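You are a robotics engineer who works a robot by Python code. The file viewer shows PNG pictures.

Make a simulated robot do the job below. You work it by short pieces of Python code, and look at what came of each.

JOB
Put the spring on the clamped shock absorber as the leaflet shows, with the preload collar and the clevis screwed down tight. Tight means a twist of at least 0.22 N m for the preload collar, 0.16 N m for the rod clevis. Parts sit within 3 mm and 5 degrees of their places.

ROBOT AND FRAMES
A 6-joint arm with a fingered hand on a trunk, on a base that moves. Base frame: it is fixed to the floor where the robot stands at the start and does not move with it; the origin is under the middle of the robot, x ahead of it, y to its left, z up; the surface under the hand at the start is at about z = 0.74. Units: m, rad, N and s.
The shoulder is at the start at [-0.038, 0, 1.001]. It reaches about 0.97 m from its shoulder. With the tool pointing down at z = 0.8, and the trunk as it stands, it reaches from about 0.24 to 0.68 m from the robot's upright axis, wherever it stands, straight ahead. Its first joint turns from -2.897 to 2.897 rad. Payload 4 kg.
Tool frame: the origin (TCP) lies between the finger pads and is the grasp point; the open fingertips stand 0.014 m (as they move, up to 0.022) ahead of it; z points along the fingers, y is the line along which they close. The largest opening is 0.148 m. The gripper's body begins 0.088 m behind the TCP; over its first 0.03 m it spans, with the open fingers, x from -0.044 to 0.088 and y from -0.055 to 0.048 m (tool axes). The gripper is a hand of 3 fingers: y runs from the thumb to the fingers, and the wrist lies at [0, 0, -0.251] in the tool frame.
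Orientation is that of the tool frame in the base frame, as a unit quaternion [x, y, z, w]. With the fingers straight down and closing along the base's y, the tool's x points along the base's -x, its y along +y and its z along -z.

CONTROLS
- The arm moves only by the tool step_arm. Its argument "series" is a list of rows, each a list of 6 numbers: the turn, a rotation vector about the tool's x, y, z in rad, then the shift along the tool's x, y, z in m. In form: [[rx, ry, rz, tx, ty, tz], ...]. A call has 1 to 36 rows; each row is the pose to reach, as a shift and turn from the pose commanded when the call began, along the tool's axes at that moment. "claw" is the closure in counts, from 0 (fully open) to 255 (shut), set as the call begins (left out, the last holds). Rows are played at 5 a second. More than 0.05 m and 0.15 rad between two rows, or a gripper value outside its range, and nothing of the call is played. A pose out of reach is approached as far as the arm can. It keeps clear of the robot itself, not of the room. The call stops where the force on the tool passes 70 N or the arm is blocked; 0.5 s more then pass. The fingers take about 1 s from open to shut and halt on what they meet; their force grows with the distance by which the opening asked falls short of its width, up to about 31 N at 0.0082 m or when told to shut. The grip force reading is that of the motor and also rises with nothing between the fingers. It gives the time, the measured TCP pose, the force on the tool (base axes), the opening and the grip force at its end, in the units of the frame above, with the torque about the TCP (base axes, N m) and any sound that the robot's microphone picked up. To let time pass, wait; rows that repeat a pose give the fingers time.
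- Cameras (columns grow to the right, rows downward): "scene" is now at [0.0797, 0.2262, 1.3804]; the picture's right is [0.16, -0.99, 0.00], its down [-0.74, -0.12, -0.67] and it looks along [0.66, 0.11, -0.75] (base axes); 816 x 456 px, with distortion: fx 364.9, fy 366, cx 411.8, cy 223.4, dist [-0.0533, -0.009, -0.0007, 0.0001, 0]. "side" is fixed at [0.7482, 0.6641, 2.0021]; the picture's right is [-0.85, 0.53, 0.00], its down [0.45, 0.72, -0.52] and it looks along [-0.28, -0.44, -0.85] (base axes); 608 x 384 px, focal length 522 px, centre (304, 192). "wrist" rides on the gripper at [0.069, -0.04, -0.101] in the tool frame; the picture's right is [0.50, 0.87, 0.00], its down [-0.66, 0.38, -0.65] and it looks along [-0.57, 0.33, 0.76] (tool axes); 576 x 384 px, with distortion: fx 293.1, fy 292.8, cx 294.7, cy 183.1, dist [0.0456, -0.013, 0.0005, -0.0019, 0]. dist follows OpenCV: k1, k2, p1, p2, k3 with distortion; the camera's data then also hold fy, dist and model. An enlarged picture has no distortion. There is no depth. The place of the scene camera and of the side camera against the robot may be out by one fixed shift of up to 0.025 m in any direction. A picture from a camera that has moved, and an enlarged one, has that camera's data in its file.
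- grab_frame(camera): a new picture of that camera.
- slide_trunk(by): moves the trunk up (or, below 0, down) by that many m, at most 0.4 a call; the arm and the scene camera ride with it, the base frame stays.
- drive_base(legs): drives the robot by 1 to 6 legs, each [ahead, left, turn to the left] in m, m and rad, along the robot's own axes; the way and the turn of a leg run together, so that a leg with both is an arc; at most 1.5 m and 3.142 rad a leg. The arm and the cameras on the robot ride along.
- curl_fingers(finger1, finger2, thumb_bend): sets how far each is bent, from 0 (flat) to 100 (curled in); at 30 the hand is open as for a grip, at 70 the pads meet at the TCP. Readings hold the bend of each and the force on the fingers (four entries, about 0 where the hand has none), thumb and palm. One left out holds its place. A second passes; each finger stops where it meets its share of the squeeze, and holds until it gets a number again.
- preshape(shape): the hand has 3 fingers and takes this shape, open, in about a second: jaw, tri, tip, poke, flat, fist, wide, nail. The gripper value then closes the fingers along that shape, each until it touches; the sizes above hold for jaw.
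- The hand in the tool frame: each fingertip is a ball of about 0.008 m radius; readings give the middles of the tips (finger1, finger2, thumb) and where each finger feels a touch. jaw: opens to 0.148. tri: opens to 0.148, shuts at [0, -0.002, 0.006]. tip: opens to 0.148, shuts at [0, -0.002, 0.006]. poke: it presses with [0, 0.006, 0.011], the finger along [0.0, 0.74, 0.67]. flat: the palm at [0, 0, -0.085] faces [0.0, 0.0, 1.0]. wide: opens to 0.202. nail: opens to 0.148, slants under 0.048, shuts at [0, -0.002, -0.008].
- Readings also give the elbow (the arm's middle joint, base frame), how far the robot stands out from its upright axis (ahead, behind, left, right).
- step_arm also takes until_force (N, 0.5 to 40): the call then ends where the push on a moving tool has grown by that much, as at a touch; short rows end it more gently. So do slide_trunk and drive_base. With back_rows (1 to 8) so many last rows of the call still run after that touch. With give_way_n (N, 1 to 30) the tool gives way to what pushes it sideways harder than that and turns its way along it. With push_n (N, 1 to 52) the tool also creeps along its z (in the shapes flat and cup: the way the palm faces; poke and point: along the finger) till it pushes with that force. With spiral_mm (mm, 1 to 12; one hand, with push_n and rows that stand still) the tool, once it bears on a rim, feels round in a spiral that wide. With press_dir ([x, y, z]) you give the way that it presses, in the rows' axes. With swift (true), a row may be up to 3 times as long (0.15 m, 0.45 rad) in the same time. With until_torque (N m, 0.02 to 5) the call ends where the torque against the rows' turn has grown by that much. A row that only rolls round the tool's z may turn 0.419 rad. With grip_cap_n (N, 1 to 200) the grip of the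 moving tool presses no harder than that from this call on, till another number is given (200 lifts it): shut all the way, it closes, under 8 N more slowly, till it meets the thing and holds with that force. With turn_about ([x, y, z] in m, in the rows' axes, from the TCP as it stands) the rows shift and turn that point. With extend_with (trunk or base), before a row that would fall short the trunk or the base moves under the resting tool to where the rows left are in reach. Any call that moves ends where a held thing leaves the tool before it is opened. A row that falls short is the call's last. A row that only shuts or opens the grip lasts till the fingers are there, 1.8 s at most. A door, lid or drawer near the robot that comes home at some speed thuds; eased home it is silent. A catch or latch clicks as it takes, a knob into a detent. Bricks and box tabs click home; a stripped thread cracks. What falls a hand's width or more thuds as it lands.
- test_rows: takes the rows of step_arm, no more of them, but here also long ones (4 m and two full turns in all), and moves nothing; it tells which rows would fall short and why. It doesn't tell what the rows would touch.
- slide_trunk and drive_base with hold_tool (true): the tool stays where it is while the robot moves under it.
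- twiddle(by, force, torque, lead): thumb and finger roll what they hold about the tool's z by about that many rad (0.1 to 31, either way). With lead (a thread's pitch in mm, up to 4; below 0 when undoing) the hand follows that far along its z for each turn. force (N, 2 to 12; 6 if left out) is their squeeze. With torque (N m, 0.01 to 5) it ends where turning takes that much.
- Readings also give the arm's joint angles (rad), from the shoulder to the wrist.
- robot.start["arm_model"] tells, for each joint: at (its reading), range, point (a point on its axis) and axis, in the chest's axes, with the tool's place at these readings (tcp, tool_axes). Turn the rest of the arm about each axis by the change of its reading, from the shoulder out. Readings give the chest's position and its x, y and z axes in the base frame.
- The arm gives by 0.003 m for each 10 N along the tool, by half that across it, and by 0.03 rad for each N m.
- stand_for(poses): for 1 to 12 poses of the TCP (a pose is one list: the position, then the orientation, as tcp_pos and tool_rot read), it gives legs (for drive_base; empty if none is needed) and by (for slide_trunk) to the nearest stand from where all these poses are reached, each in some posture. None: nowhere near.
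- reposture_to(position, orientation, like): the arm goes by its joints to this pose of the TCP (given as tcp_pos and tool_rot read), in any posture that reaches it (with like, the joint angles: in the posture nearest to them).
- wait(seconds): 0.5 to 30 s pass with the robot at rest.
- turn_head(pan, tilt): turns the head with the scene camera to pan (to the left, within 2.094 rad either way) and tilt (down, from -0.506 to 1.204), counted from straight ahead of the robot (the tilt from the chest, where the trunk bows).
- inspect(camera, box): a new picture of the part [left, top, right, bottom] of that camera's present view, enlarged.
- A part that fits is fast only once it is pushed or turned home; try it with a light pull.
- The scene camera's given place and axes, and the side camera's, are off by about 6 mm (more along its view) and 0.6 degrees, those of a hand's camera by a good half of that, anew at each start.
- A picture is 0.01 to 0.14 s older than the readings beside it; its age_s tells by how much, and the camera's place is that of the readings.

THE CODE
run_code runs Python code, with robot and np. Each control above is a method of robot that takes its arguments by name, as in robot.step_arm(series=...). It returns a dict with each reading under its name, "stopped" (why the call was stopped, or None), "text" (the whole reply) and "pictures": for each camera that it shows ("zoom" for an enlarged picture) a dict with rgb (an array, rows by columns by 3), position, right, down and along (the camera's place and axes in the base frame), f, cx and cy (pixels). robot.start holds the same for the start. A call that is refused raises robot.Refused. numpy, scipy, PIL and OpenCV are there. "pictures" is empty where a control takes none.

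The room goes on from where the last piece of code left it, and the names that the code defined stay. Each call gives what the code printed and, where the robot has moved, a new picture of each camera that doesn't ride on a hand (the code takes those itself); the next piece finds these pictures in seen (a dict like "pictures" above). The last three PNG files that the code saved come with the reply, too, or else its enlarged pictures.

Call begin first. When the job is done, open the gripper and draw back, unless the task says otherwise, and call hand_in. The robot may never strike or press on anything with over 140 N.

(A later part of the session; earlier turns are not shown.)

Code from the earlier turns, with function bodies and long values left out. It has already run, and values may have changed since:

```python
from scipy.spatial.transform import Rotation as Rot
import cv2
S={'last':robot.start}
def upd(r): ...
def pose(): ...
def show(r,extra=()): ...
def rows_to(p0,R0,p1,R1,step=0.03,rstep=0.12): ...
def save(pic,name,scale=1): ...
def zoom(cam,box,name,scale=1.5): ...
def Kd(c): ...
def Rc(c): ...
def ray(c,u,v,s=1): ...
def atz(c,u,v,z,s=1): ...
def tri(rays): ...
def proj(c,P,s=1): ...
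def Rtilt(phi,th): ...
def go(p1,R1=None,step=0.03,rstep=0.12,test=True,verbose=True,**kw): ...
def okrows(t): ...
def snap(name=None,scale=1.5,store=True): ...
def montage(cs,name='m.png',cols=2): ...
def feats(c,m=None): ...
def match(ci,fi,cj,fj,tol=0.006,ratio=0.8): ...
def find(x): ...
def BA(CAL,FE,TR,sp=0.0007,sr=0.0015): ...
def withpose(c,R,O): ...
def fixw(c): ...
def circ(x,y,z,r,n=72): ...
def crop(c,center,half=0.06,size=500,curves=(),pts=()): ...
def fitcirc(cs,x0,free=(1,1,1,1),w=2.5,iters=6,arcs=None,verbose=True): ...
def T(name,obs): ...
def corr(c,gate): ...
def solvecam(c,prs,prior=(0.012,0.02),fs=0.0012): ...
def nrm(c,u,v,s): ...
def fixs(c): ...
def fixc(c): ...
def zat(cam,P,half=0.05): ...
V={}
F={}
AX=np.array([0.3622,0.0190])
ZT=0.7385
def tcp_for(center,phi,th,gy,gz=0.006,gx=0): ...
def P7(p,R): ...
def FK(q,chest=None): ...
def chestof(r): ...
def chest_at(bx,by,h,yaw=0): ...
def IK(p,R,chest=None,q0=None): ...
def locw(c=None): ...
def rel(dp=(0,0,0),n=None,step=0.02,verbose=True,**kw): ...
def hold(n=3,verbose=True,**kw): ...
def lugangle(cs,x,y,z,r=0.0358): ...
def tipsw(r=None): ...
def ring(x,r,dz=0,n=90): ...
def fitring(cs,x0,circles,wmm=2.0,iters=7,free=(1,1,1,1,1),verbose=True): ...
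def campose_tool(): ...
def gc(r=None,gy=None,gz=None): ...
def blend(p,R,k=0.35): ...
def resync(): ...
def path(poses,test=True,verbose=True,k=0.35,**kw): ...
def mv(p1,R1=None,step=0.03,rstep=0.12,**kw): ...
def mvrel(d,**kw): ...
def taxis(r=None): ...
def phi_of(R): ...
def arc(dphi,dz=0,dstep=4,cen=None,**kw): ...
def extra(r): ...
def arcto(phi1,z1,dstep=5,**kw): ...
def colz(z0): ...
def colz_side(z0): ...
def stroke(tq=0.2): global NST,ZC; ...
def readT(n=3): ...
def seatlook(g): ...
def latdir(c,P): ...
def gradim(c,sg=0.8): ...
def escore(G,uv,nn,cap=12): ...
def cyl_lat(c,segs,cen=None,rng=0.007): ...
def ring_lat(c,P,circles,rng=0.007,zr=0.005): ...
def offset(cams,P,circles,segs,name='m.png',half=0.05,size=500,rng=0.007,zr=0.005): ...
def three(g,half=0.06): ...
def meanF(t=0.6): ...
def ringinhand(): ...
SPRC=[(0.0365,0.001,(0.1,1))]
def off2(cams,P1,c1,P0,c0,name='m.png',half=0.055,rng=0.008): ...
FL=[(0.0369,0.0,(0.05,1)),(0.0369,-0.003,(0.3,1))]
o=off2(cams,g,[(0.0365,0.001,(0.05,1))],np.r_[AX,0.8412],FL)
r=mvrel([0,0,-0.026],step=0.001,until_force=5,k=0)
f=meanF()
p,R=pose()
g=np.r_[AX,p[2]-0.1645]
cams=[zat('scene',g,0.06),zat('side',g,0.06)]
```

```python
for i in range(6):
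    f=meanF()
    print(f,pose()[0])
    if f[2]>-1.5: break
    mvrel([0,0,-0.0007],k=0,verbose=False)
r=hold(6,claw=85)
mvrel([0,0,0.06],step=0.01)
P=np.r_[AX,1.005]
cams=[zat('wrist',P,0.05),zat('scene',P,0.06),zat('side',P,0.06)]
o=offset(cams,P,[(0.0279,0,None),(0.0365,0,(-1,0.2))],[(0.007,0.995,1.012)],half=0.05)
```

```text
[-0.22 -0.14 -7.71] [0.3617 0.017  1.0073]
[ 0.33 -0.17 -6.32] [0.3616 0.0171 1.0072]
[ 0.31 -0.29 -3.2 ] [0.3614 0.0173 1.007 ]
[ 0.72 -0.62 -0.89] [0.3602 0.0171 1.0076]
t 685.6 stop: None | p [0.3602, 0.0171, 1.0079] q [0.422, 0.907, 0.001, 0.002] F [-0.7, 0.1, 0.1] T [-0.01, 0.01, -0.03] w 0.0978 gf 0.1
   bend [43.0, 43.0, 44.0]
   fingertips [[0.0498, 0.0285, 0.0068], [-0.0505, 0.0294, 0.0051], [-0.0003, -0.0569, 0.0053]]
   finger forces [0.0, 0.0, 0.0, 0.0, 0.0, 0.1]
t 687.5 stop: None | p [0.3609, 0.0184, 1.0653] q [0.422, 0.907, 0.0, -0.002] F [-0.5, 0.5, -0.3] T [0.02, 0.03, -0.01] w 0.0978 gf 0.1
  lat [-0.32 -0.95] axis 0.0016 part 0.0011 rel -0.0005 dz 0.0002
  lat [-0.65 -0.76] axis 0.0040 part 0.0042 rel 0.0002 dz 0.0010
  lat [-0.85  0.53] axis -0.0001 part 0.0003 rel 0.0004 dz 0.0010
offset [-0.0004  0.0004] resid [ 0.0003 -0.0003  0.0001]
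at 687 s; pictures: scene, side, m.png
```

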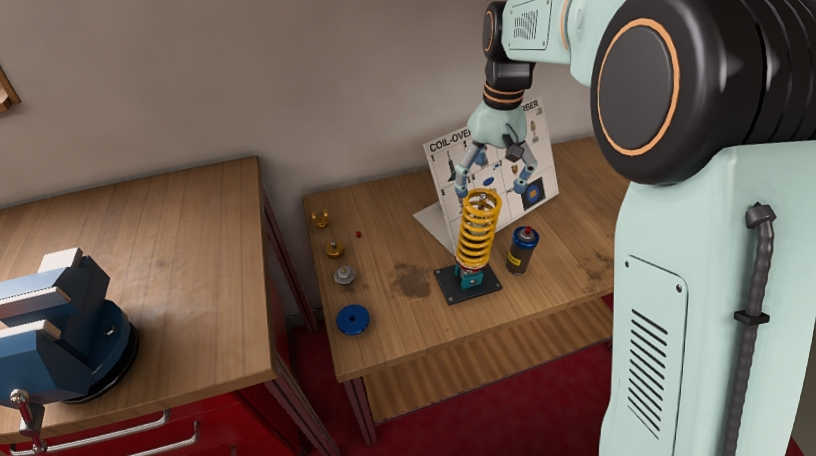

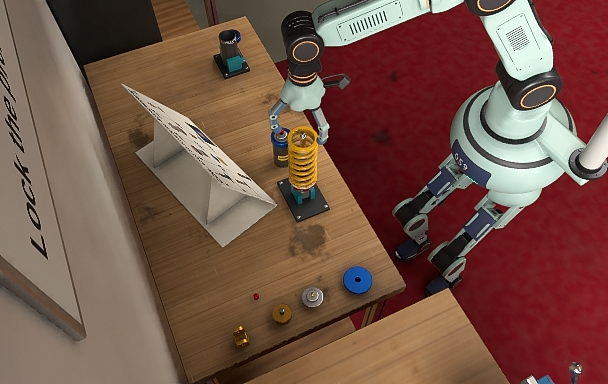

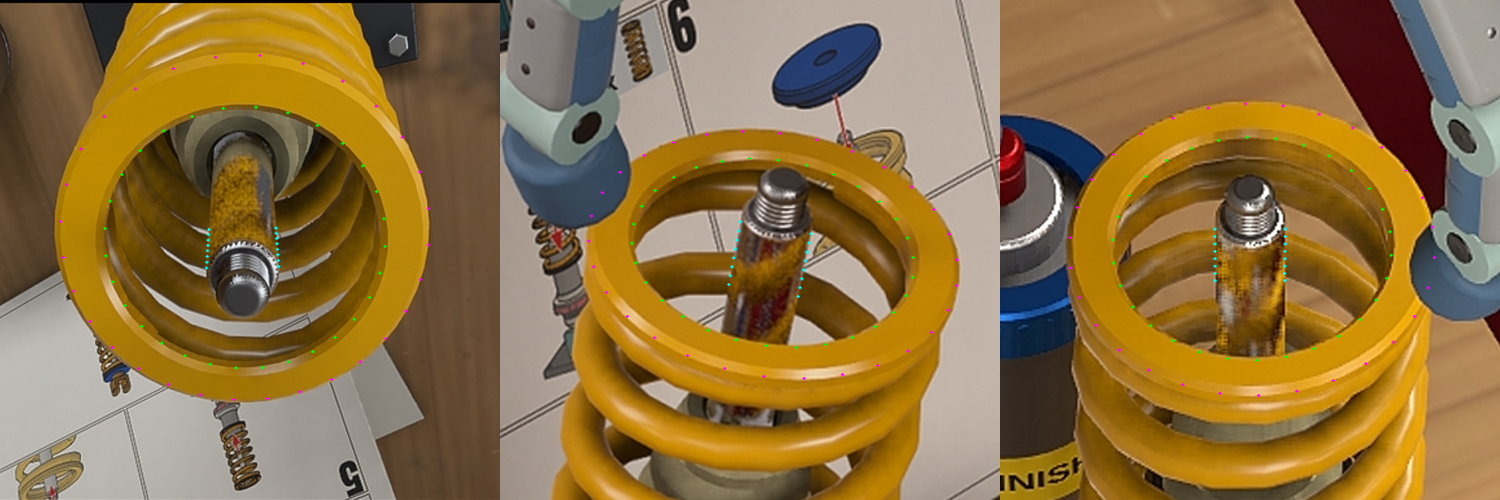

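```python
BL=F['blue'][:2].copy()
mv([0.365,0.15,1.08],Rtilt(25,0))
mv([*BL,1.02],Rtilt(10,0))
r=upd(robot.slide_trunk(by=-0.06,hold_tool=True)); resync()
mv([*BL,0.81],Rtilt(10,0),step=0.02,claw=90)
cw=fixw(snap('w0',store=False)); x=fitcirc([cw],F['blue'],free=(1,1,0,0),w=5); print(S['last']['fingertips'])
assert np.linalg.norm(x[:2]-BL)<0.004
BL=(BL+x[:2])/2
mv([*BL,0.772],Rtilt(10,0),step=0.005,until_force=3)
cw=fixw(snap('w1',store=False)); x=fitcirc([cw],[*BL,0.7523,0.0356],free=(1,1,0,0),w=5)
```

```text
t 688.9 stop: None | p [0.3642, 0.1475, 1.0806] q [0.539, 0.842, 0.001, -0.002] F [-0.3, -0.6, -0.6] T [0.03, 0.0, 0.04] w 0.0978 gf 0.0
t 690.6 stop: None | p [0.3792, 0.3084, 1.0193] q [0.642, 0.767, -0.001, 0.0] F [0.8, -0.1, -1.1] T [-0.03, 0.02, 0.01] w 0.0978 gf 0.0
t 694.8 stop: None | p [0.3762, 0.3085, 0.8093] q [0.642, 0.766, 0.0, 0.0] F [0.6, 0.2, -0.2] T [0.02, 0.0, 0.03] w 0.0971 gf 0.1
fit [0.3777 0.3079 0.7523 0.0356] n 81 med mm 0.235
[[0.0485, 0.0287, 0.0056], [-0.049, 0.028, 0.0055], [-0.0006, -0.0564, 0.0054]]
t 696.9 stop: None | p [0.3778, 0.3077, 0.7722] q [0.642, 0.766, 0.0, 0.0] F [0.7, 0.2, 0.2] T [-0.01, 0.01, 0.02] w 0.0971 gf 0.1
fit [0.3775 0.3062 0.7523 0.0356] n 86 med mm 0.197
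at 697 s; pictures: scene, side, w0.png, w1.png
```

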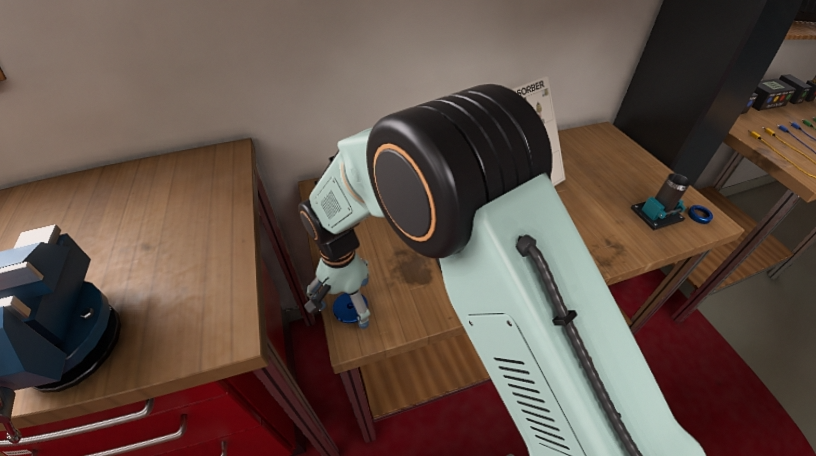

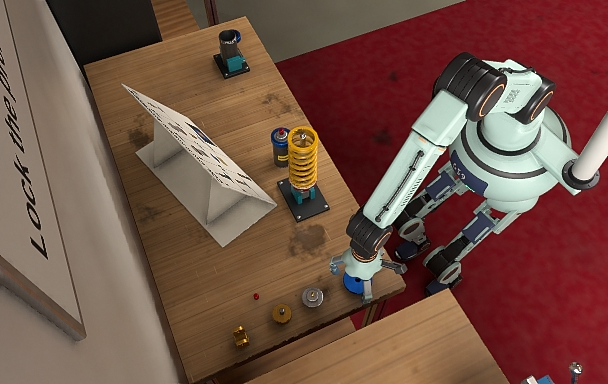

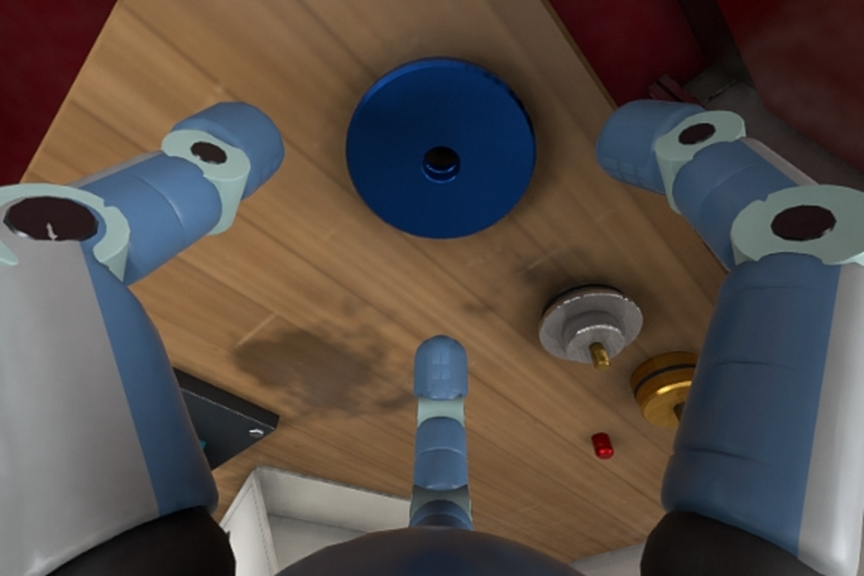

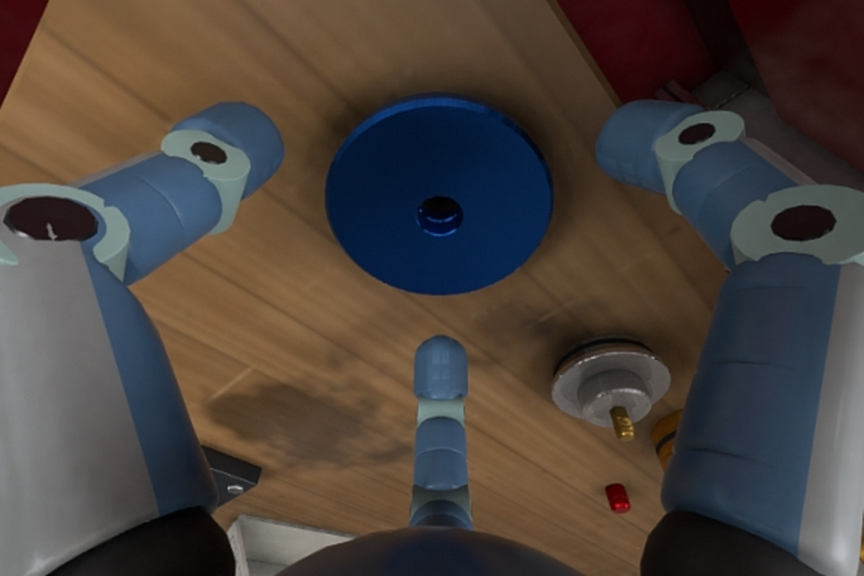

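```python
mvrel([0,-0.0005,-0.008],step=0.004,verbose=False)
r=mvrel([0,0,-0.015],step=0.0012,until_force=2.5); print(r.get('touch'))
assert r['stopped']
r=mvrel([0,0,0.0017],k=0); zb=pose()[0][2]
r=hold(6,claw=255,grip_cap_n=10); print(r.get('touch'))
r=mvrel([0,0,0.025],step=0.005); print(r['fingertips'],r.get('touch'),r['finger forces'],meanF())
cw=fixw(snap('w0',store=False))
```

```text
t 700.4 stop: stopped in row 11: the force on the tool changed by as much as was asked; the commanded pose now lies on the row's line, as far along as the tool got | p [0.3793, 0.3062, 0.7546] q [0.641, 0.768, 0.001, 0.001] F [-0.5, -0.4, 1.6] T [-0.12, -0.06, -0.03] w 0.0969 gf 0.0
[None, [-0.0513, 0.0289, 0.0153], None]
t 700.9 stop: None | p [0.3787, 0.3061, 0.7566] q [0.641, 0.768, 0.001, 0.0] F [-0.8, 0.1, 0.2] T [0.01, 0.0, 0.0] w 0.0965 gf 0.1
t 703.1 stop: None | p [0.3788, 0.3061, 0.7565] q [0.643, 0.766, 0.002, -0.001] F [0.3, 0.5, -0.8] T [0.0, 0.01, -0.02] w 0.0693 gf 10.2
   bend [51.0, 52.0, 51.0]
   fingertips [[0.0368, 0.0207, 0.0059], [-0.0356, 0.0207, 0.0062], [0.0002, -0.0438, 0.0047]]
   finger forces [8.6, 8.1, 0.0, 0.0, 8.2, 0.1]
[[0.0329, 0.0177, 0.0056], [-0.031, 0.0167, 0.0063], [-0.0002, -0.0364, 0.0058]]
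t 704.8 stop: None | p [0.3777, 0.3062, 0.7813] q [0.643, 0.766, 0.002, -0.001] F [-0.4, -0.2, -1.7] T [0.01, -0.04, -0.02] w 0.0692 gf 10.0
[[0.0368, 0.0207, 0.0059], [-0.0356, 0.0207, 0.0062], [0.0002, -0.0438, 0.0047]] [[0.0317, 0.0183, 0.0059], [-0.0312, 0.0175, 0.0056], [-0.0006, -0.0366, 0.0048]] [8.5, 7.8, 0.0, 0.0, 8.3, 0.1] [-0.42  0.04 -1.15]
at 705 s; pictures: scene, side, w0.png
```

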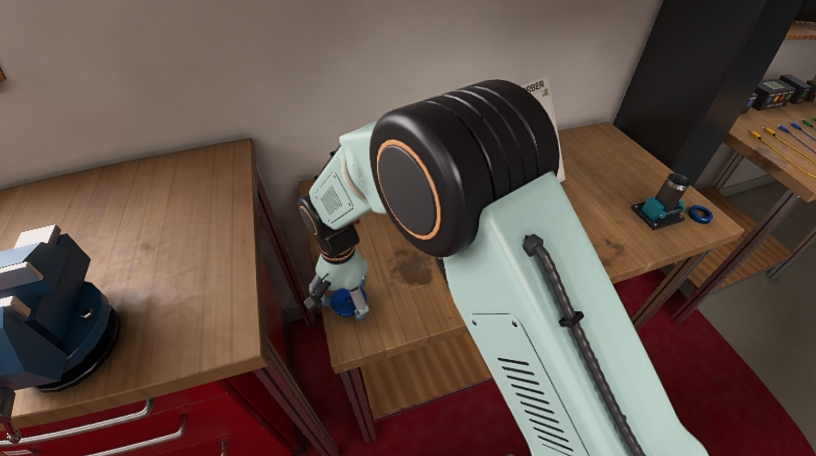

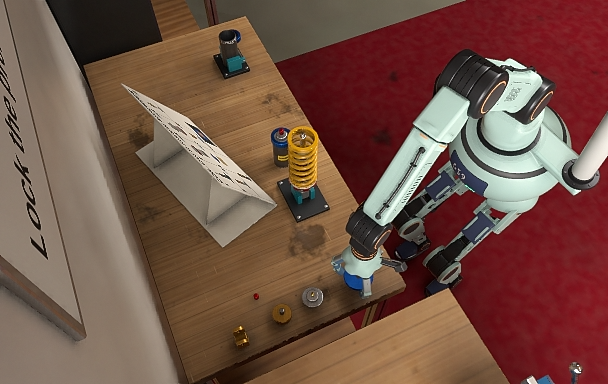

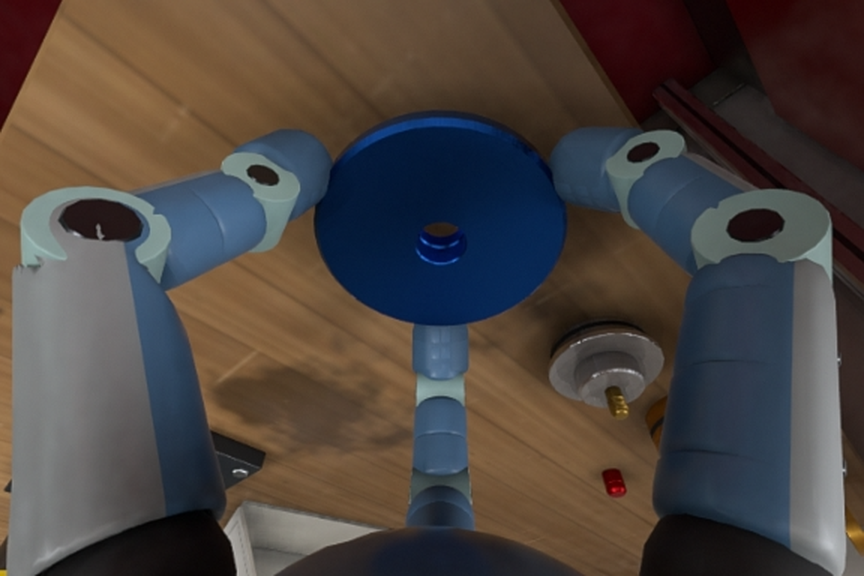

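```python
mv([0.375,0.29,1.08],Rtilt(10,0),step=0.025)
mv([*AX,1.08],Rtilt(40,0),step=0.025)
mv([*AX,1.047],Rtilt(40,0),step=0.006); p,R=pose(); print(S['last']['finger forces'])
P=np.r_[AX,p[2]-0.0042]
cams=[zat('scene',P-[0,0,0.015],0.065),zat('side',P-[0,0,0.015],0.065)]
RETC=[(0.0356,0,None),(0.0078,0,None)]
o=off2(cams,P,RETC,np.r_[AX,1.0058],[(0.0365,0,(0.05,1)),(0.0279,0,(0.6,1))])
```

```text
t 708.1 stop: None | p [0.3742, 0.2915, 1.0817] q [0.645, 0.764, -0.001, 0.001] F [-0.7, -0.5, -1.9] T [-0.02, -0.01, 0.02] w 0.0692 gf 9.6
t 711.0 stop: None | p [0.3613, 0.0191, 1.0808] q [0.422, 0.907, -0.001, 0.001] F [0.1, 0.1, -1.0] T [0.0, 0.02, 0.03] w 0.0693 gf 10.0
t 712.5 stop: None | p [0.3626, 0.0192, 1.0467] q [0.424, 0.906, -0.001, 0.001] F [0.0, -0.4, -1.6] T [0.02, 0.01, 0.01] w 0.0693 gf 9.9
[8.7, 8.1, 0.0, 0.0, 9.1, 0.0]
  lat [-0.65 -0.76] ref 0.0041 (dz -0.0001) part 0.0035 (dz 0.0021) rel -0.0006
  lat [-0.85  0.53] ref -0.0002 (dz 0.0005) part 0.0002 (dz 0.0020) rel 0.0004
offset [0.     0.0008]
at 713 s; pictures: scene, side, m.png
```

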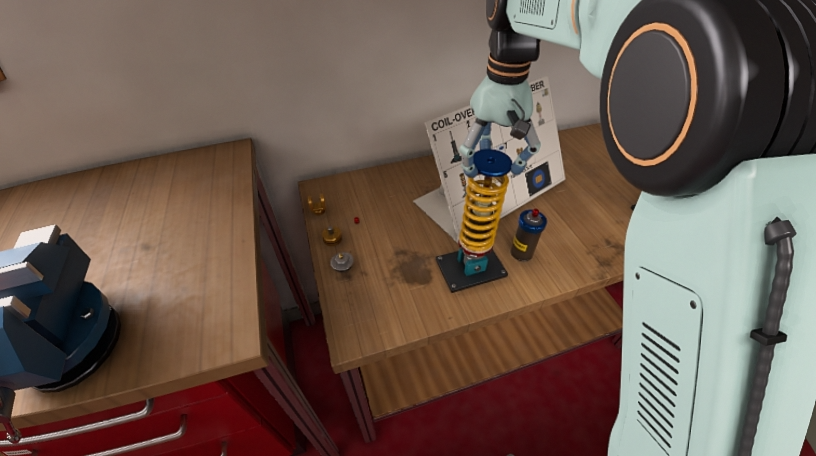

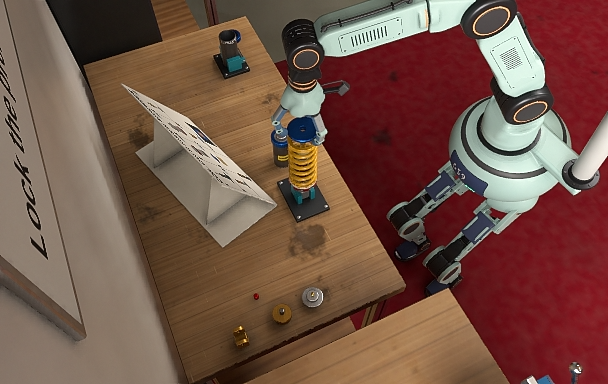

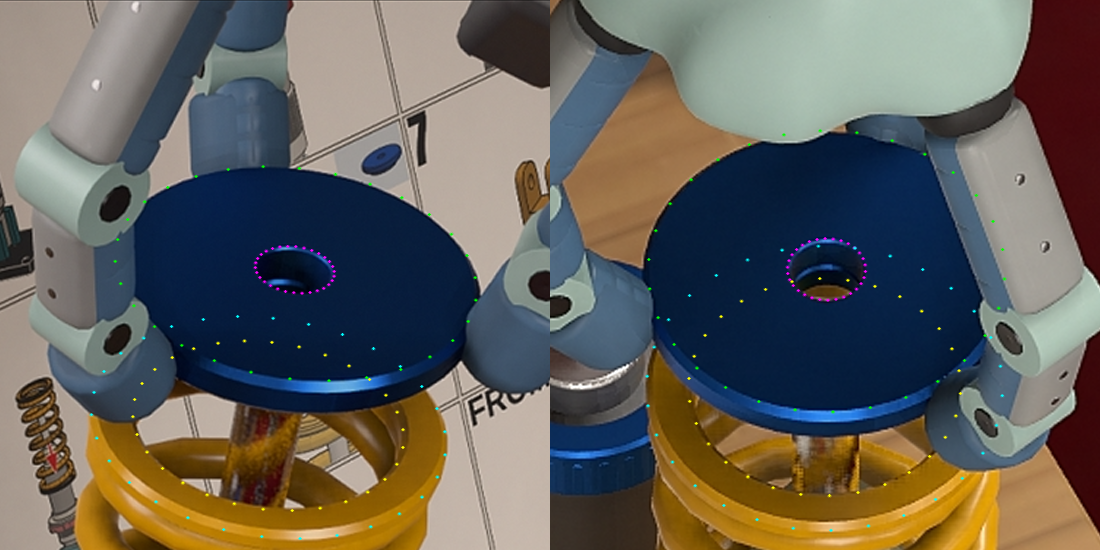

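```python
mvrel([0.0003,-0.001,-0.002],k=0,verbose=False)
r=mvrel([0,0,-0.032],step=0.001,until_force=2.5,k=0); f=meanF(); print(f,r['finger forces'],r.get('touch'))
p,R=pose(); P=np.r_[AX,1.01]
cams=[zat('wrist',P,0.05),zat('scene',P,0.06),zat('side',P,0.06)]
montage([crop(k,P,0.05,500) for k in cams],cols=3)
```

```text
t 719.5 stop: stopped in row 29: the force on the tool changed by as much as was asked; the commanded pose now lies on the row's line, as far along as the tool got | p [0.3635, 0.0189, 1.0176] q [0.424, 0.906, -0.001, 0.001] F [-0.2, -0.9, -0.3] T [0.01, 0.01, 0.01] w 0.0685 gf 9.7
[0.47 0.04 0.19] [8.4, 8.4, 0.0, 0.0, 8.9, 0.0] [[0.0315, 0.018, 0.0055], [-0.0312, 0.0172, 0.006], [-0.0003, -0.0374, 0.0066]]
at 720 s; pictures: scene, side, m.png
```

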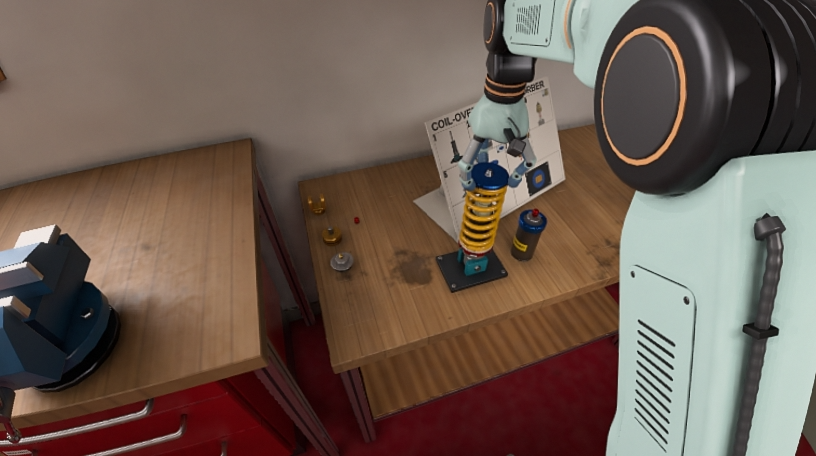

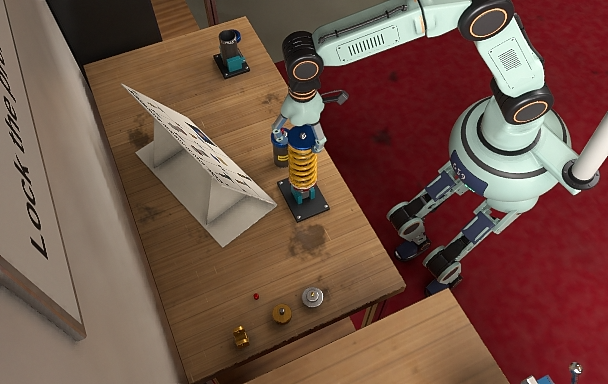

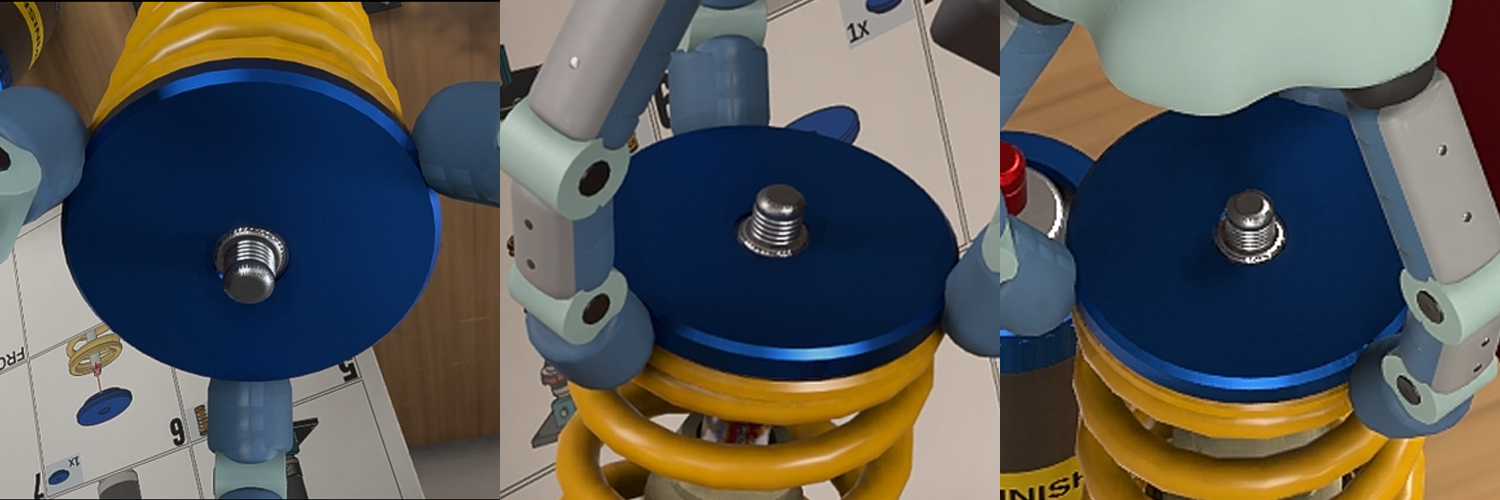

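```python
r=hold(6,claw=90,verbose=False)
mvrel([0,0,0.08],step=0.012)
P=np.r_[AX,1.0135]
cams=[zat('wrist',P,0.05),zat('scene',P,0.06),zat('side',P,0.06)]
x=fitring([cams[2]],[*P,0,0],[(0.0356,0,None)],wmm=1.5,free=(0,0,1,1,1))
montage([crop(k,P,0.05,500) for k in cams],cols=3)
mv([0.27,0.16,1.12],Rtilt(0,0))
x,y,hd=S['last']['robot x, y, heading']
r=upd(robot.drive_base(legs=[[0.085-x,0.085-y,-hd]])); resync(); show(r,['robot x, y, heading','trunk travel left (down, up)'])
upd(robot.turn_head(pan=-0.1,tilt=0.9));
```

```text
t 724.1 stop: None | p [0.3633, 0.0184, 1.0982] q [0.424, 0.906, -0.002, -0.002] F [-0.1, 0.5, 0.3] T [-0.01, -0.02, 0.01] w 0.0953 gf 0.1
ring [0.3622 0.019  1.0155] tilt deg [0.5 0.3] n 77 med mm 0.079
t 725.7 stop: None | p [0.2712, 0.1586, 1.1217] q [0.707, 0.707, -0.001, -0.001] F [0.3, 0.5, -0.1] T [-0.02, 0.01, -0.01] w 0.0953 gf 0.0
t 727.7 stop: None | p [0.4722, 0.049, 1.1214] q [0.709, 0.705, -0.001, -0.003] F [-0.4, 0.9, 0.5] T [-0.02, 0.02, 0.0] w 0.0953 gf 0.0
   robot x, y, heading [0.0805, 0.0898, -0.007]
   trunk travel left (down, up) [-0.18, 0.137]
at 729 s; pictures: scene, side, m.png
```

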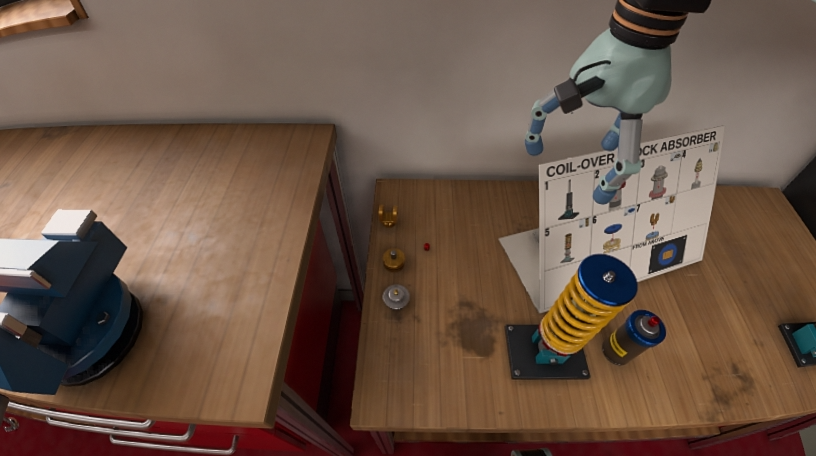

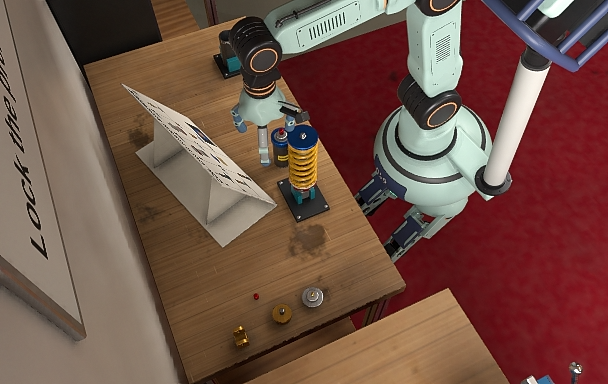

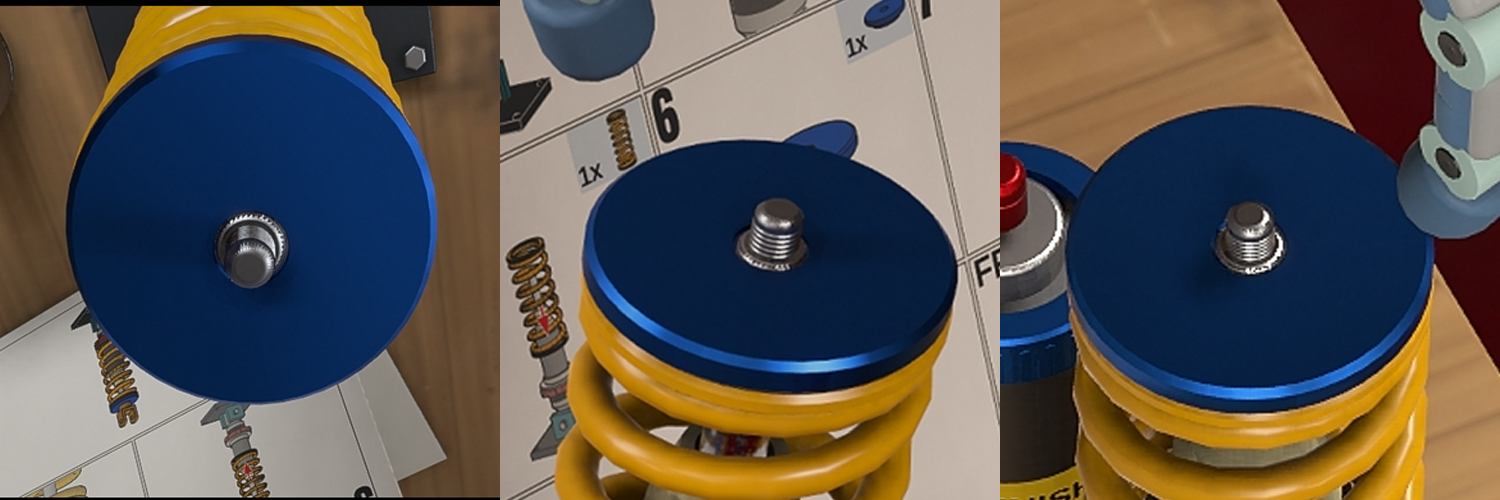

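```python
r=upd(robot.slide_trunk(by=0.04,hold_tool=True)); resync()
CV=np.array([0.6985,0.2856])
mv([0.54,0.20,1.08],Rtilt(0,0))
mv([0.66,0.26,0.90],Rtilt(0,0),step=0.025)
CI=[]
for p,ph in [([0.69,0.28,0.85],0),([0.69,0.275,0.85],55),([0.69,0.28,0.85],120)][:2]:
    mv(p,Rtilt(ph,0),step=0.02); CI.append(zat('wrist',[*CV,0.765],0.045))
mv([0.70,0.26,0.86],Rtilt(-50,0),step=0.02); CI.append(zat('wrist',[*CV,0.765],0.045))
montage([crop(k,[*CV,0.765],0.04,480,[],[[*CV,0.7385]]) for k in CI+V['clevis']],cols=3)
```

```text
t 731.9 stop: None | p [0.5412, 0.2016, 1.0798] q [0.706, 0.708, -0.002, 0.002] F [0.0, -0.9, 0.3] T [-0.01, -0.01, -0.03] w 0.0953 gf 0.1
t 734.2 stop: None | p [0.6581, 0.2603, 0.9013] q [0.706, 0.708, -0.001, 0.0] F [-0.4, 0.0, -0.8] T [0.0, 0.01, 0.0] w 0.0953 gf 0.0
t 735.3 stop: None | p [0.6912, 0.2814, 0.8512] q [0.706, 0.708, -0.001, 0.0] F [-0.4, 0.8, -0.2] T [-0.01, -0.02, 0.02] w 0.0953 gf 0.0
t 737.4 stop: None | p [0.6907, 0.2754, 0.8485] q [0.303, 0.953, 0.0, 0.0] F [0.9, -0.3, -0.5] T [0.01, 0.01, 0.02] w 0.0953 gf 0.0
t 741.1 stop: None | p [0.6994, 0.2594, 0.8601] q [0.94, 0.34, 0.0, 0.0] F [0.3, 0.3, 0.2] T [0.01, -0.04, -0.02] w 0.0953 gf 0.1
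at 741 s; pictures: scene, side, m.png
```

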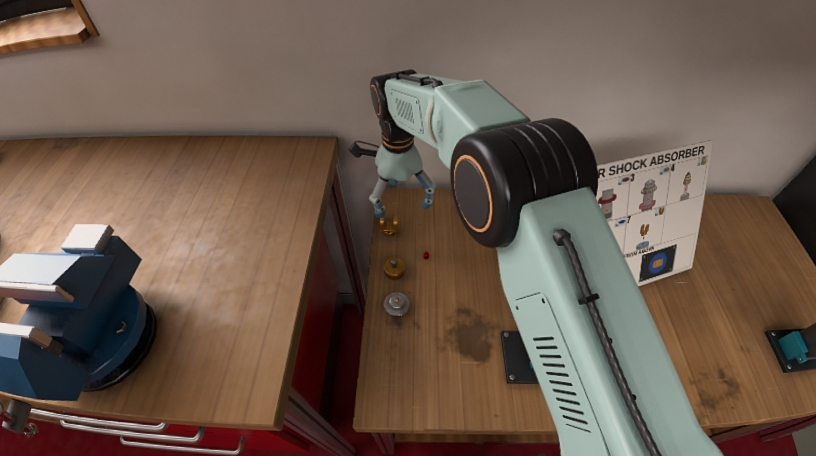

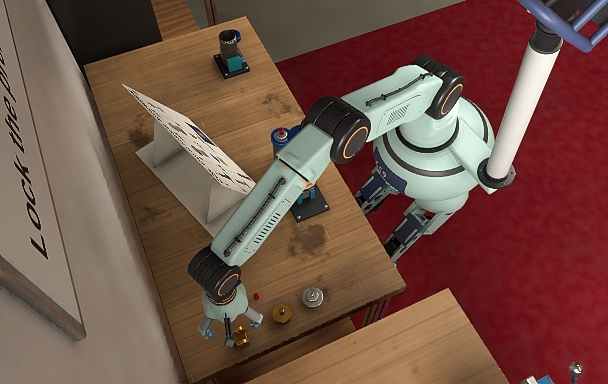

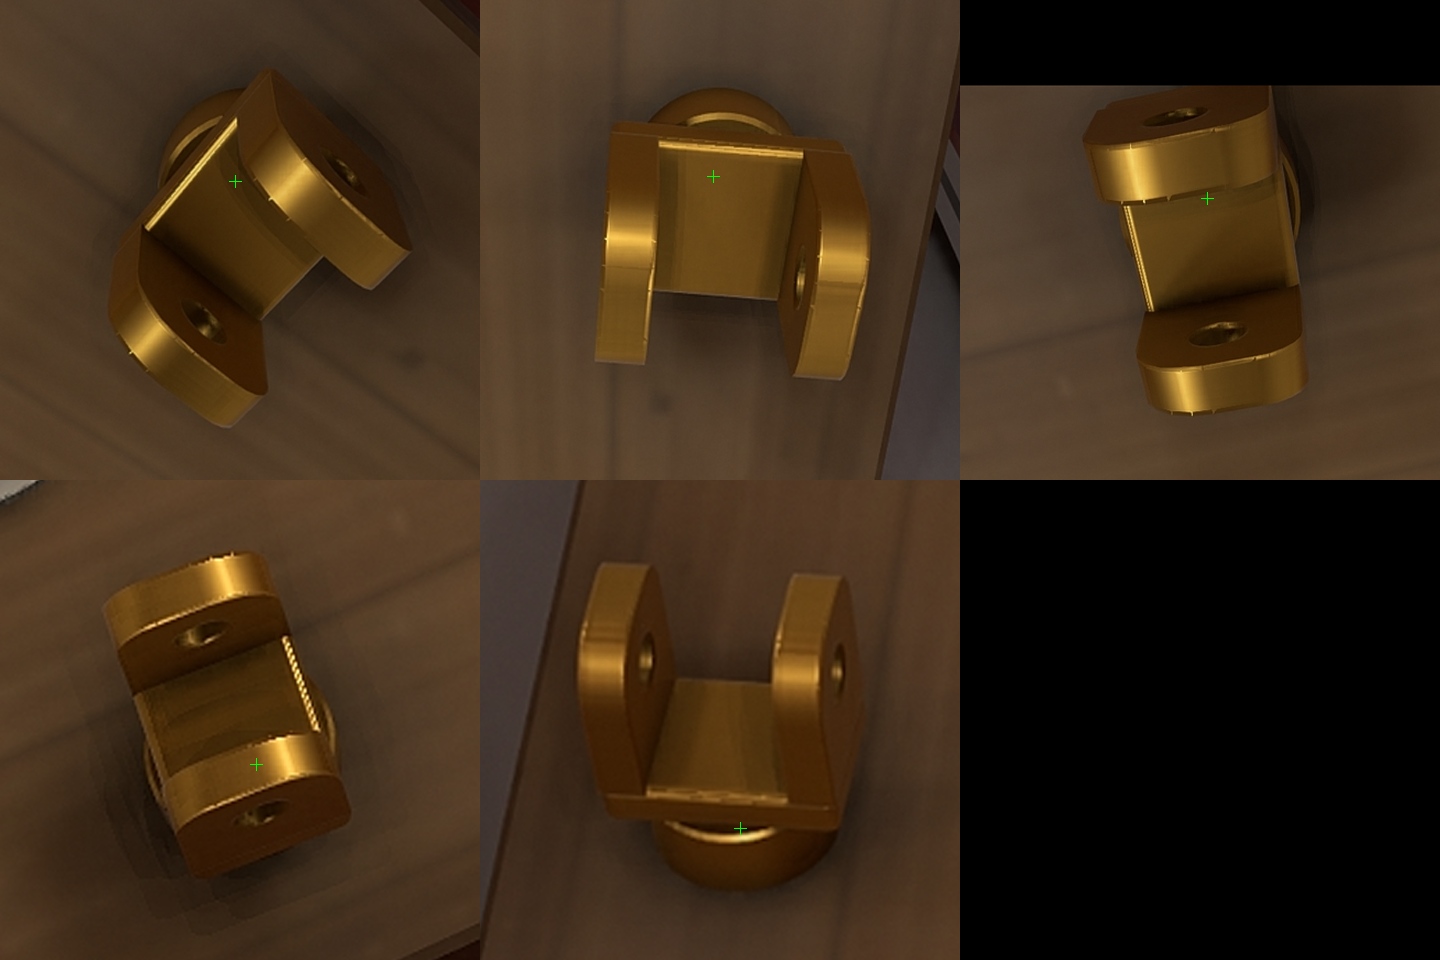

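```python
def uncrop(c,center,half,size,u,v):
    P=np.array(center,float); uv=proj(c,P)[0]; dist=(P-np.array(c['position']))@Rc(c)[:,2]
    s=size/(2*half*c['f']/dist); return ray(c,uv[0]+(u%size-size/2)/s,uv[1]+(v%size-size/2)/s)
CC=CI+V['clevis']; C0=[*CV,0.765]
def TT(obs): return tri([uncrop(CC[i],C0,0.04,480,u,v) for i,u,v in obs])
pts={'-x-y':[(0,147,229),(1,660,144),(3,284,635),(4,787,797),(2,1149,313)],'-x+y':[(0,237,122),(1,803,154),(4,646,791)],'+x-y':[(0,262,320),(3,133,693),(2,1299,286)],'+x+y':[(1,778,298),(4,676,679)]}
Q={k:TT(v) for k,v in pts.items()}
for k,v in Q.items(): print(k,v)
print('hole -y inner',TT([(0,205,321),(2,1218,334),(3,198,635)]),'hole +y outer',TT([(0,345,175),(2,1175,119),(3,260,813)]))
def clevis_model(x,y,z0,yaw,a=0.020,ai=0.012,b=0.0135,h0=0.014,h1=0.020,h2=0.050,rb=0.0150):
    R=Rot.from_euler('z',yaw,degrees=True); L=[]
    def seg(p,q,n=8): L.append(np.linspace(p,q,n))
    for sy in (-1,1):
        for sx in (-1,1):
            seg([sx*b,sy*a,h0],[sx*b,sy*a,h2]); seg([sx*b,sy*ai,h1],[sx*b,sy*ai,h2])
        for yy,hh in ((a,h0),(a,h2),(ai,h1),(ai,h2)): seg([-b,sy*yy,hh],[b,sy*yy,hh])
        seg([sy*b,-a,h0],[sy*b,a,h0]); seg([sy*b,-ai,h1],[sy*b,ai,h1])
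    return [R.apply(np.vstack(L))+[x,y,z0],circ(x,y,z0,rb,24)]
cen=(Q['-x+y'][0]+Q['+x-y'][0])/2; e=Q['+x-y'][0]-Q['-x-y'][0]; e2=Q['-x+y'][0]-Q['-x-y'][0]; print(cen,np.linalg.norm(e),np.linalg.norm(e2),np.degrees(np.arctan2(e[1],e[0])),np.degrees(np.arctan2(e2[1],e2[0]))-90)
yaw=(np.degrees(np.arctan2(e[1],e[0]))+np.degrees(np.arctan2(e2[1],e2[0]))-90)/2
montage([crop(k,C0,0.04,480,clevis_model(cen[0],cen[1],ZT,yaw,h1=cen[2]-ZT,h0=cen[2]-ZT-0.006)) for k in CC],cols=3)
```

```text
-x-y (array([0.6848, 0.2761, 0.759 ]), [0.0012, 0.0012, 0.001, 0.001, 0.0004])
-x+y (array([0.6889, 0.2995, 0.7585]), [0.0006, 0.0012, 0.0011])
+x-y (array([0.7113, 0.2712, 0.7585]), [0.0013, 0.0011, 0.0003])
+x+y (array([0.712 , 0.2944, 0.7617]), [0.0009, 0.0009])
hole -y inner (array([0.6979, 0.2738, 0.7762]), [0.001, 0.0005, 0.001]) hole +y outer (array([0.7035, 0.3056, 0.7784]), [0.001, 0.0003, 0.0007])
[0.7001 0.2854 0.7585] 0.0269681188815756 0.02382161788617777 -10.421612720922315 -10.126341362852912
at 741 s; pictures: m.png
```

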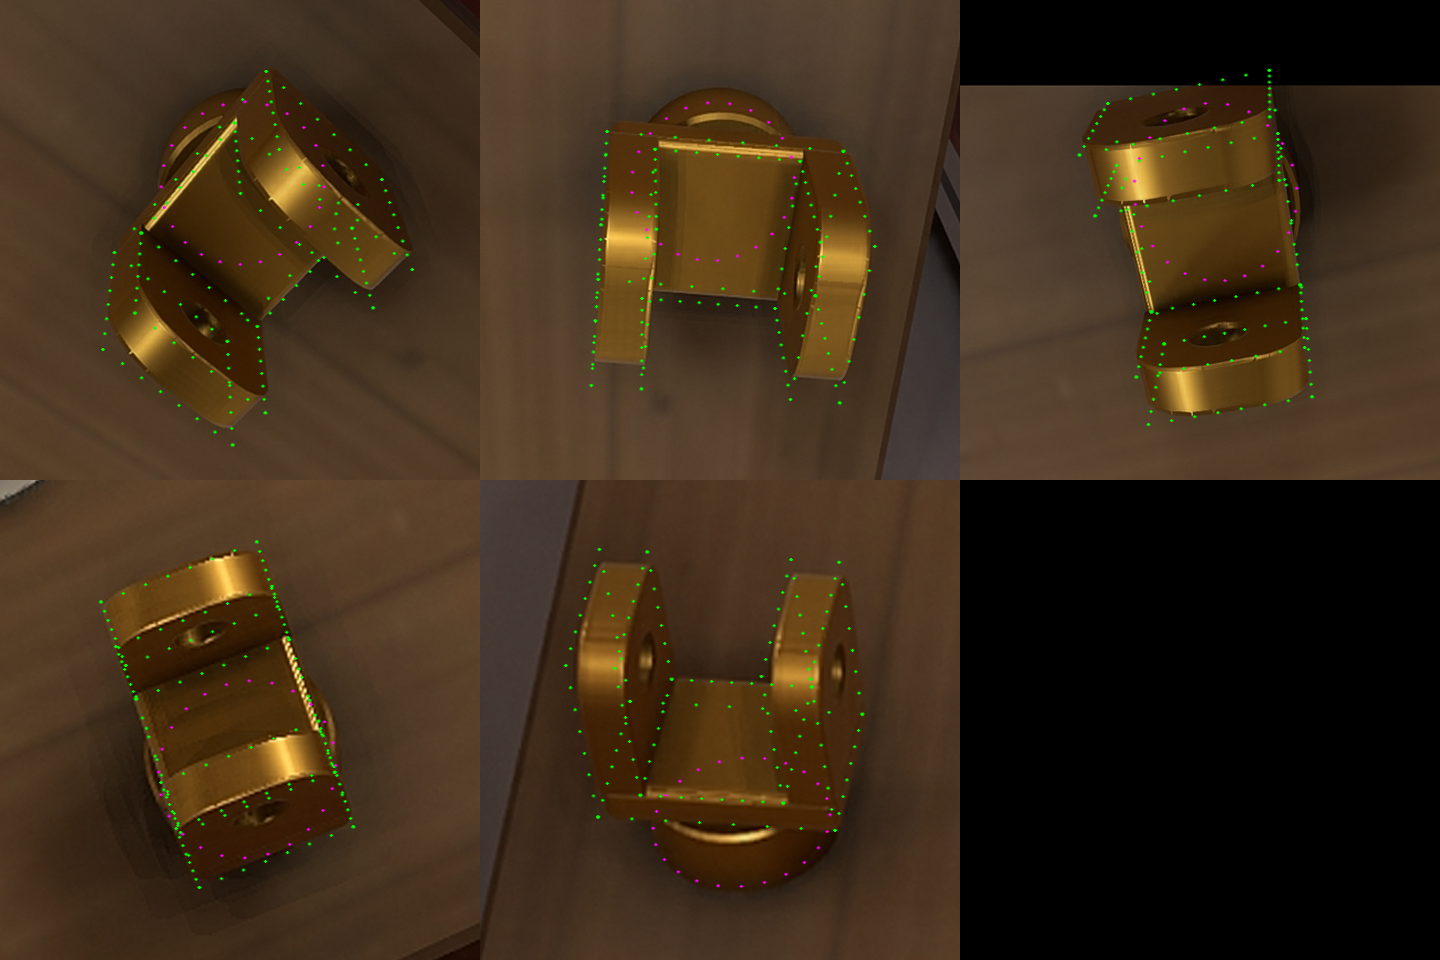

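```python
CV=np.array([0.6997,0.2855]); PHC=79.7; dlong=np.array([np.cos(np.radians(PHC)),np.sin(np.radians(PHC))])
mv([0.695,0.275,0.86],Rtilt(10,0),step=0.02,claw=135)
mv([*(CV+0.003*dlong),0.85],Rtilt(PHC,0),step=0.02); print(S['last']['fingertips'],S['last']['joint angles'])
mv([*(CV+0.003*dlong),0.812],Rtilt(PHC,0),step=0.005,until_force=2.5)
cw=zat('wrist',[*CV,0.765],0.05)
r=mv([*(CV+0.003*dlong),0.80],Rtilt(PHC,0),step=0.004,until_force=2.5)
cw2=zat('wrist',[*CV,0.765],0.05)
montage([crop(k,[*CV,0.765],0.05,600,clevis_model(*CV,ZT,PHC-90,rb=0.0158)) for k in (cw,cw2)])
```

```text
t 743.2 stop: None | p [0.696, 0.2753, 0.8607] q [0.643, 0.766, -0.001, 0.0] F [-0.1, 0.2, 0.3] T [-0.04, -0.01, -0.01] w 0.0705 gf 0.0
t 745.8 stop: None | p [0.6987, 0.2875, 0.8506] q [0.088, 0.996, 0.001, -0.001] F [0.5, -0.6, 0.3] T [0.03, 0.0, 0.0] w 0.0705 gf 0.1
[[0.0372, 0.0209, 0.0055], [-0.037, 0.0212, 0.0057], [0.0002, -0.0422, 0.0062]] [-0.304, 0.937, 0.0, 0.881, -0.054, 1.162, -1.075]
t 747.8 stop: None | p [0.7005, 0.2881, 0.8126] q [0.09, 0.996, 0.0, 0.0] F [0.0, 0.6, 0.2] T [0.0, 0.0, 0.02] w 0.0705 gf 0.1
t 749.1 stop: None | p [0.7003, 0.2891, 0.8003] q [0.09, 0.996, 0.0, 0.0] F [0.9, 0.0, 0.8] T [-0.01, -0.04, -0.01] w 0.0705 gf 0.2
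at 749 s; pictures: scene, side, m.png
```

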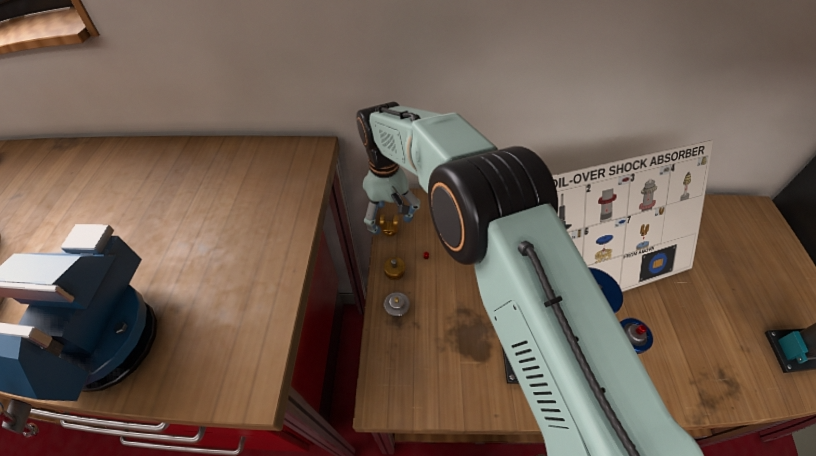

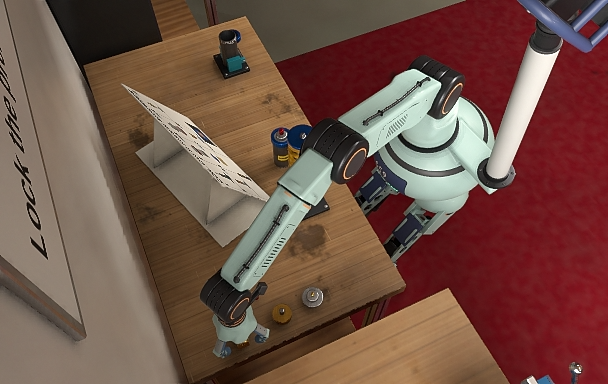

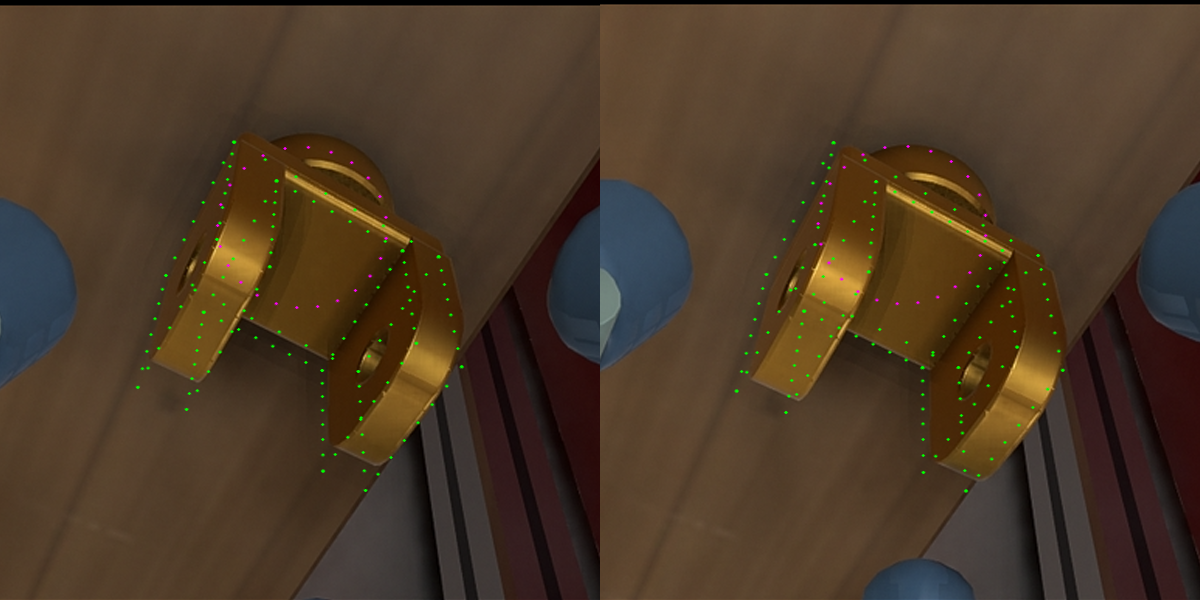

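```python
r=mv([*(CV+0.003*dlong),0.765],Rtilt(PHC,0),step=0.004,until_force=2.5)
assert not r['stopped']
cw0=fixw(snap(store=False))
r=hold(8,claw=255,grip_cap_n=6); print(r.get('touch'))
cw1=fixw(snap(store=False))
r=hold(4,claw=255,grip_cap_n=14); print(r.get('touch'))
r=mvrel([0,0,0.02],step=0.004); print(r['fingertips'],r.get('touch'),r['finger forces'],meanF())
cw2=fixw(snap(store=False))
montage([cv2.resize(np.asarray(k['rgb'])[50:290,175:415].astype(np.uint8),(520,520),interpolation=cv2.INTER_CUBIC) for k in (cw0,cw1,cw2)],cols=3)
```

```text
t 751.4 stop: None | p [0.6997, 0.2891, 0.7663] q [0.09, 0.996, 0.0, 0.0] F [-0.3, 0.1, -1.3] T [0.01, 0.0, -0.02] w 0.0705 gf 0.1
t 755.1 stop: None | p [0.6998, 0.2888, 0.7663] q [0.09, 0.996, -0.001, 0.0] F [-1.1, -0.3, -1.0] T [0.01, 0.0, -0.01] w 0.0357 gf 6.0
   bend [63.0, 62.0, 59.0]
   fingertips [[0.0189, 0.0098, 0.0066], [-0.0216, 0.0109, 0.0051], [0.0001, -0.0268, 0.0052]]
   finger forces [4.9, 4.7, 0.0, 0.0, 3.9, 0.0]
[[0.0132, 0.0105, 0.0066], [-0.0146, 0.0113, 0.0053], [0.0007, -0.0211, 0.0049]]
t 756.0 stop: None | p [0.6998, 0.2889, 0.7661] q [0.09, 0.996, 0.0, 0.0] F [0.4, -0.4, -0.4] T [-0.03, 0.0, -0.02] w 0.0356 gf 13.7
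   bend [63.0, 62.0, 59.0]
   fingertips [[0.0184, 0.0097, 0.0048], [-0.0198, 0.0105, 0.0056], [0.0007, -0.026, 0.0044]]
   finger forces [11.5, 11.1, 0.0, 0.0, 9.7, 0.0]
[[0.0132, 0.0104, 0.0049], [-0.0152, 0.0108, 0.0048], [0.0, -0.0203, 0.0054]]
t 757.5 stop: None | p [0.6992, 0.29, 0.7853] q [0.09, 0.996, 0.0, 0.0] F [0.9, 1.1, -0.2] T [-0.02, -0.02, 0.01] w 0.0356 gf 14.1
[[0.0184, 0.0097, 0.0048], [-0.0198, 0.0105, 0.0056], [0.0007, -0.026, 0.0044]] [[0.0124, 0.0099, 0.0042], [-0.0152, 0.011, 0.0045], [0.0001, -0.0193, 0.0051]] [12.1, 11.9, 0.1, 0.0, 9.2, 0.0] [ 0.08  0.17 -0.71]
at 758 s; pictures: scene, side, m.png
```

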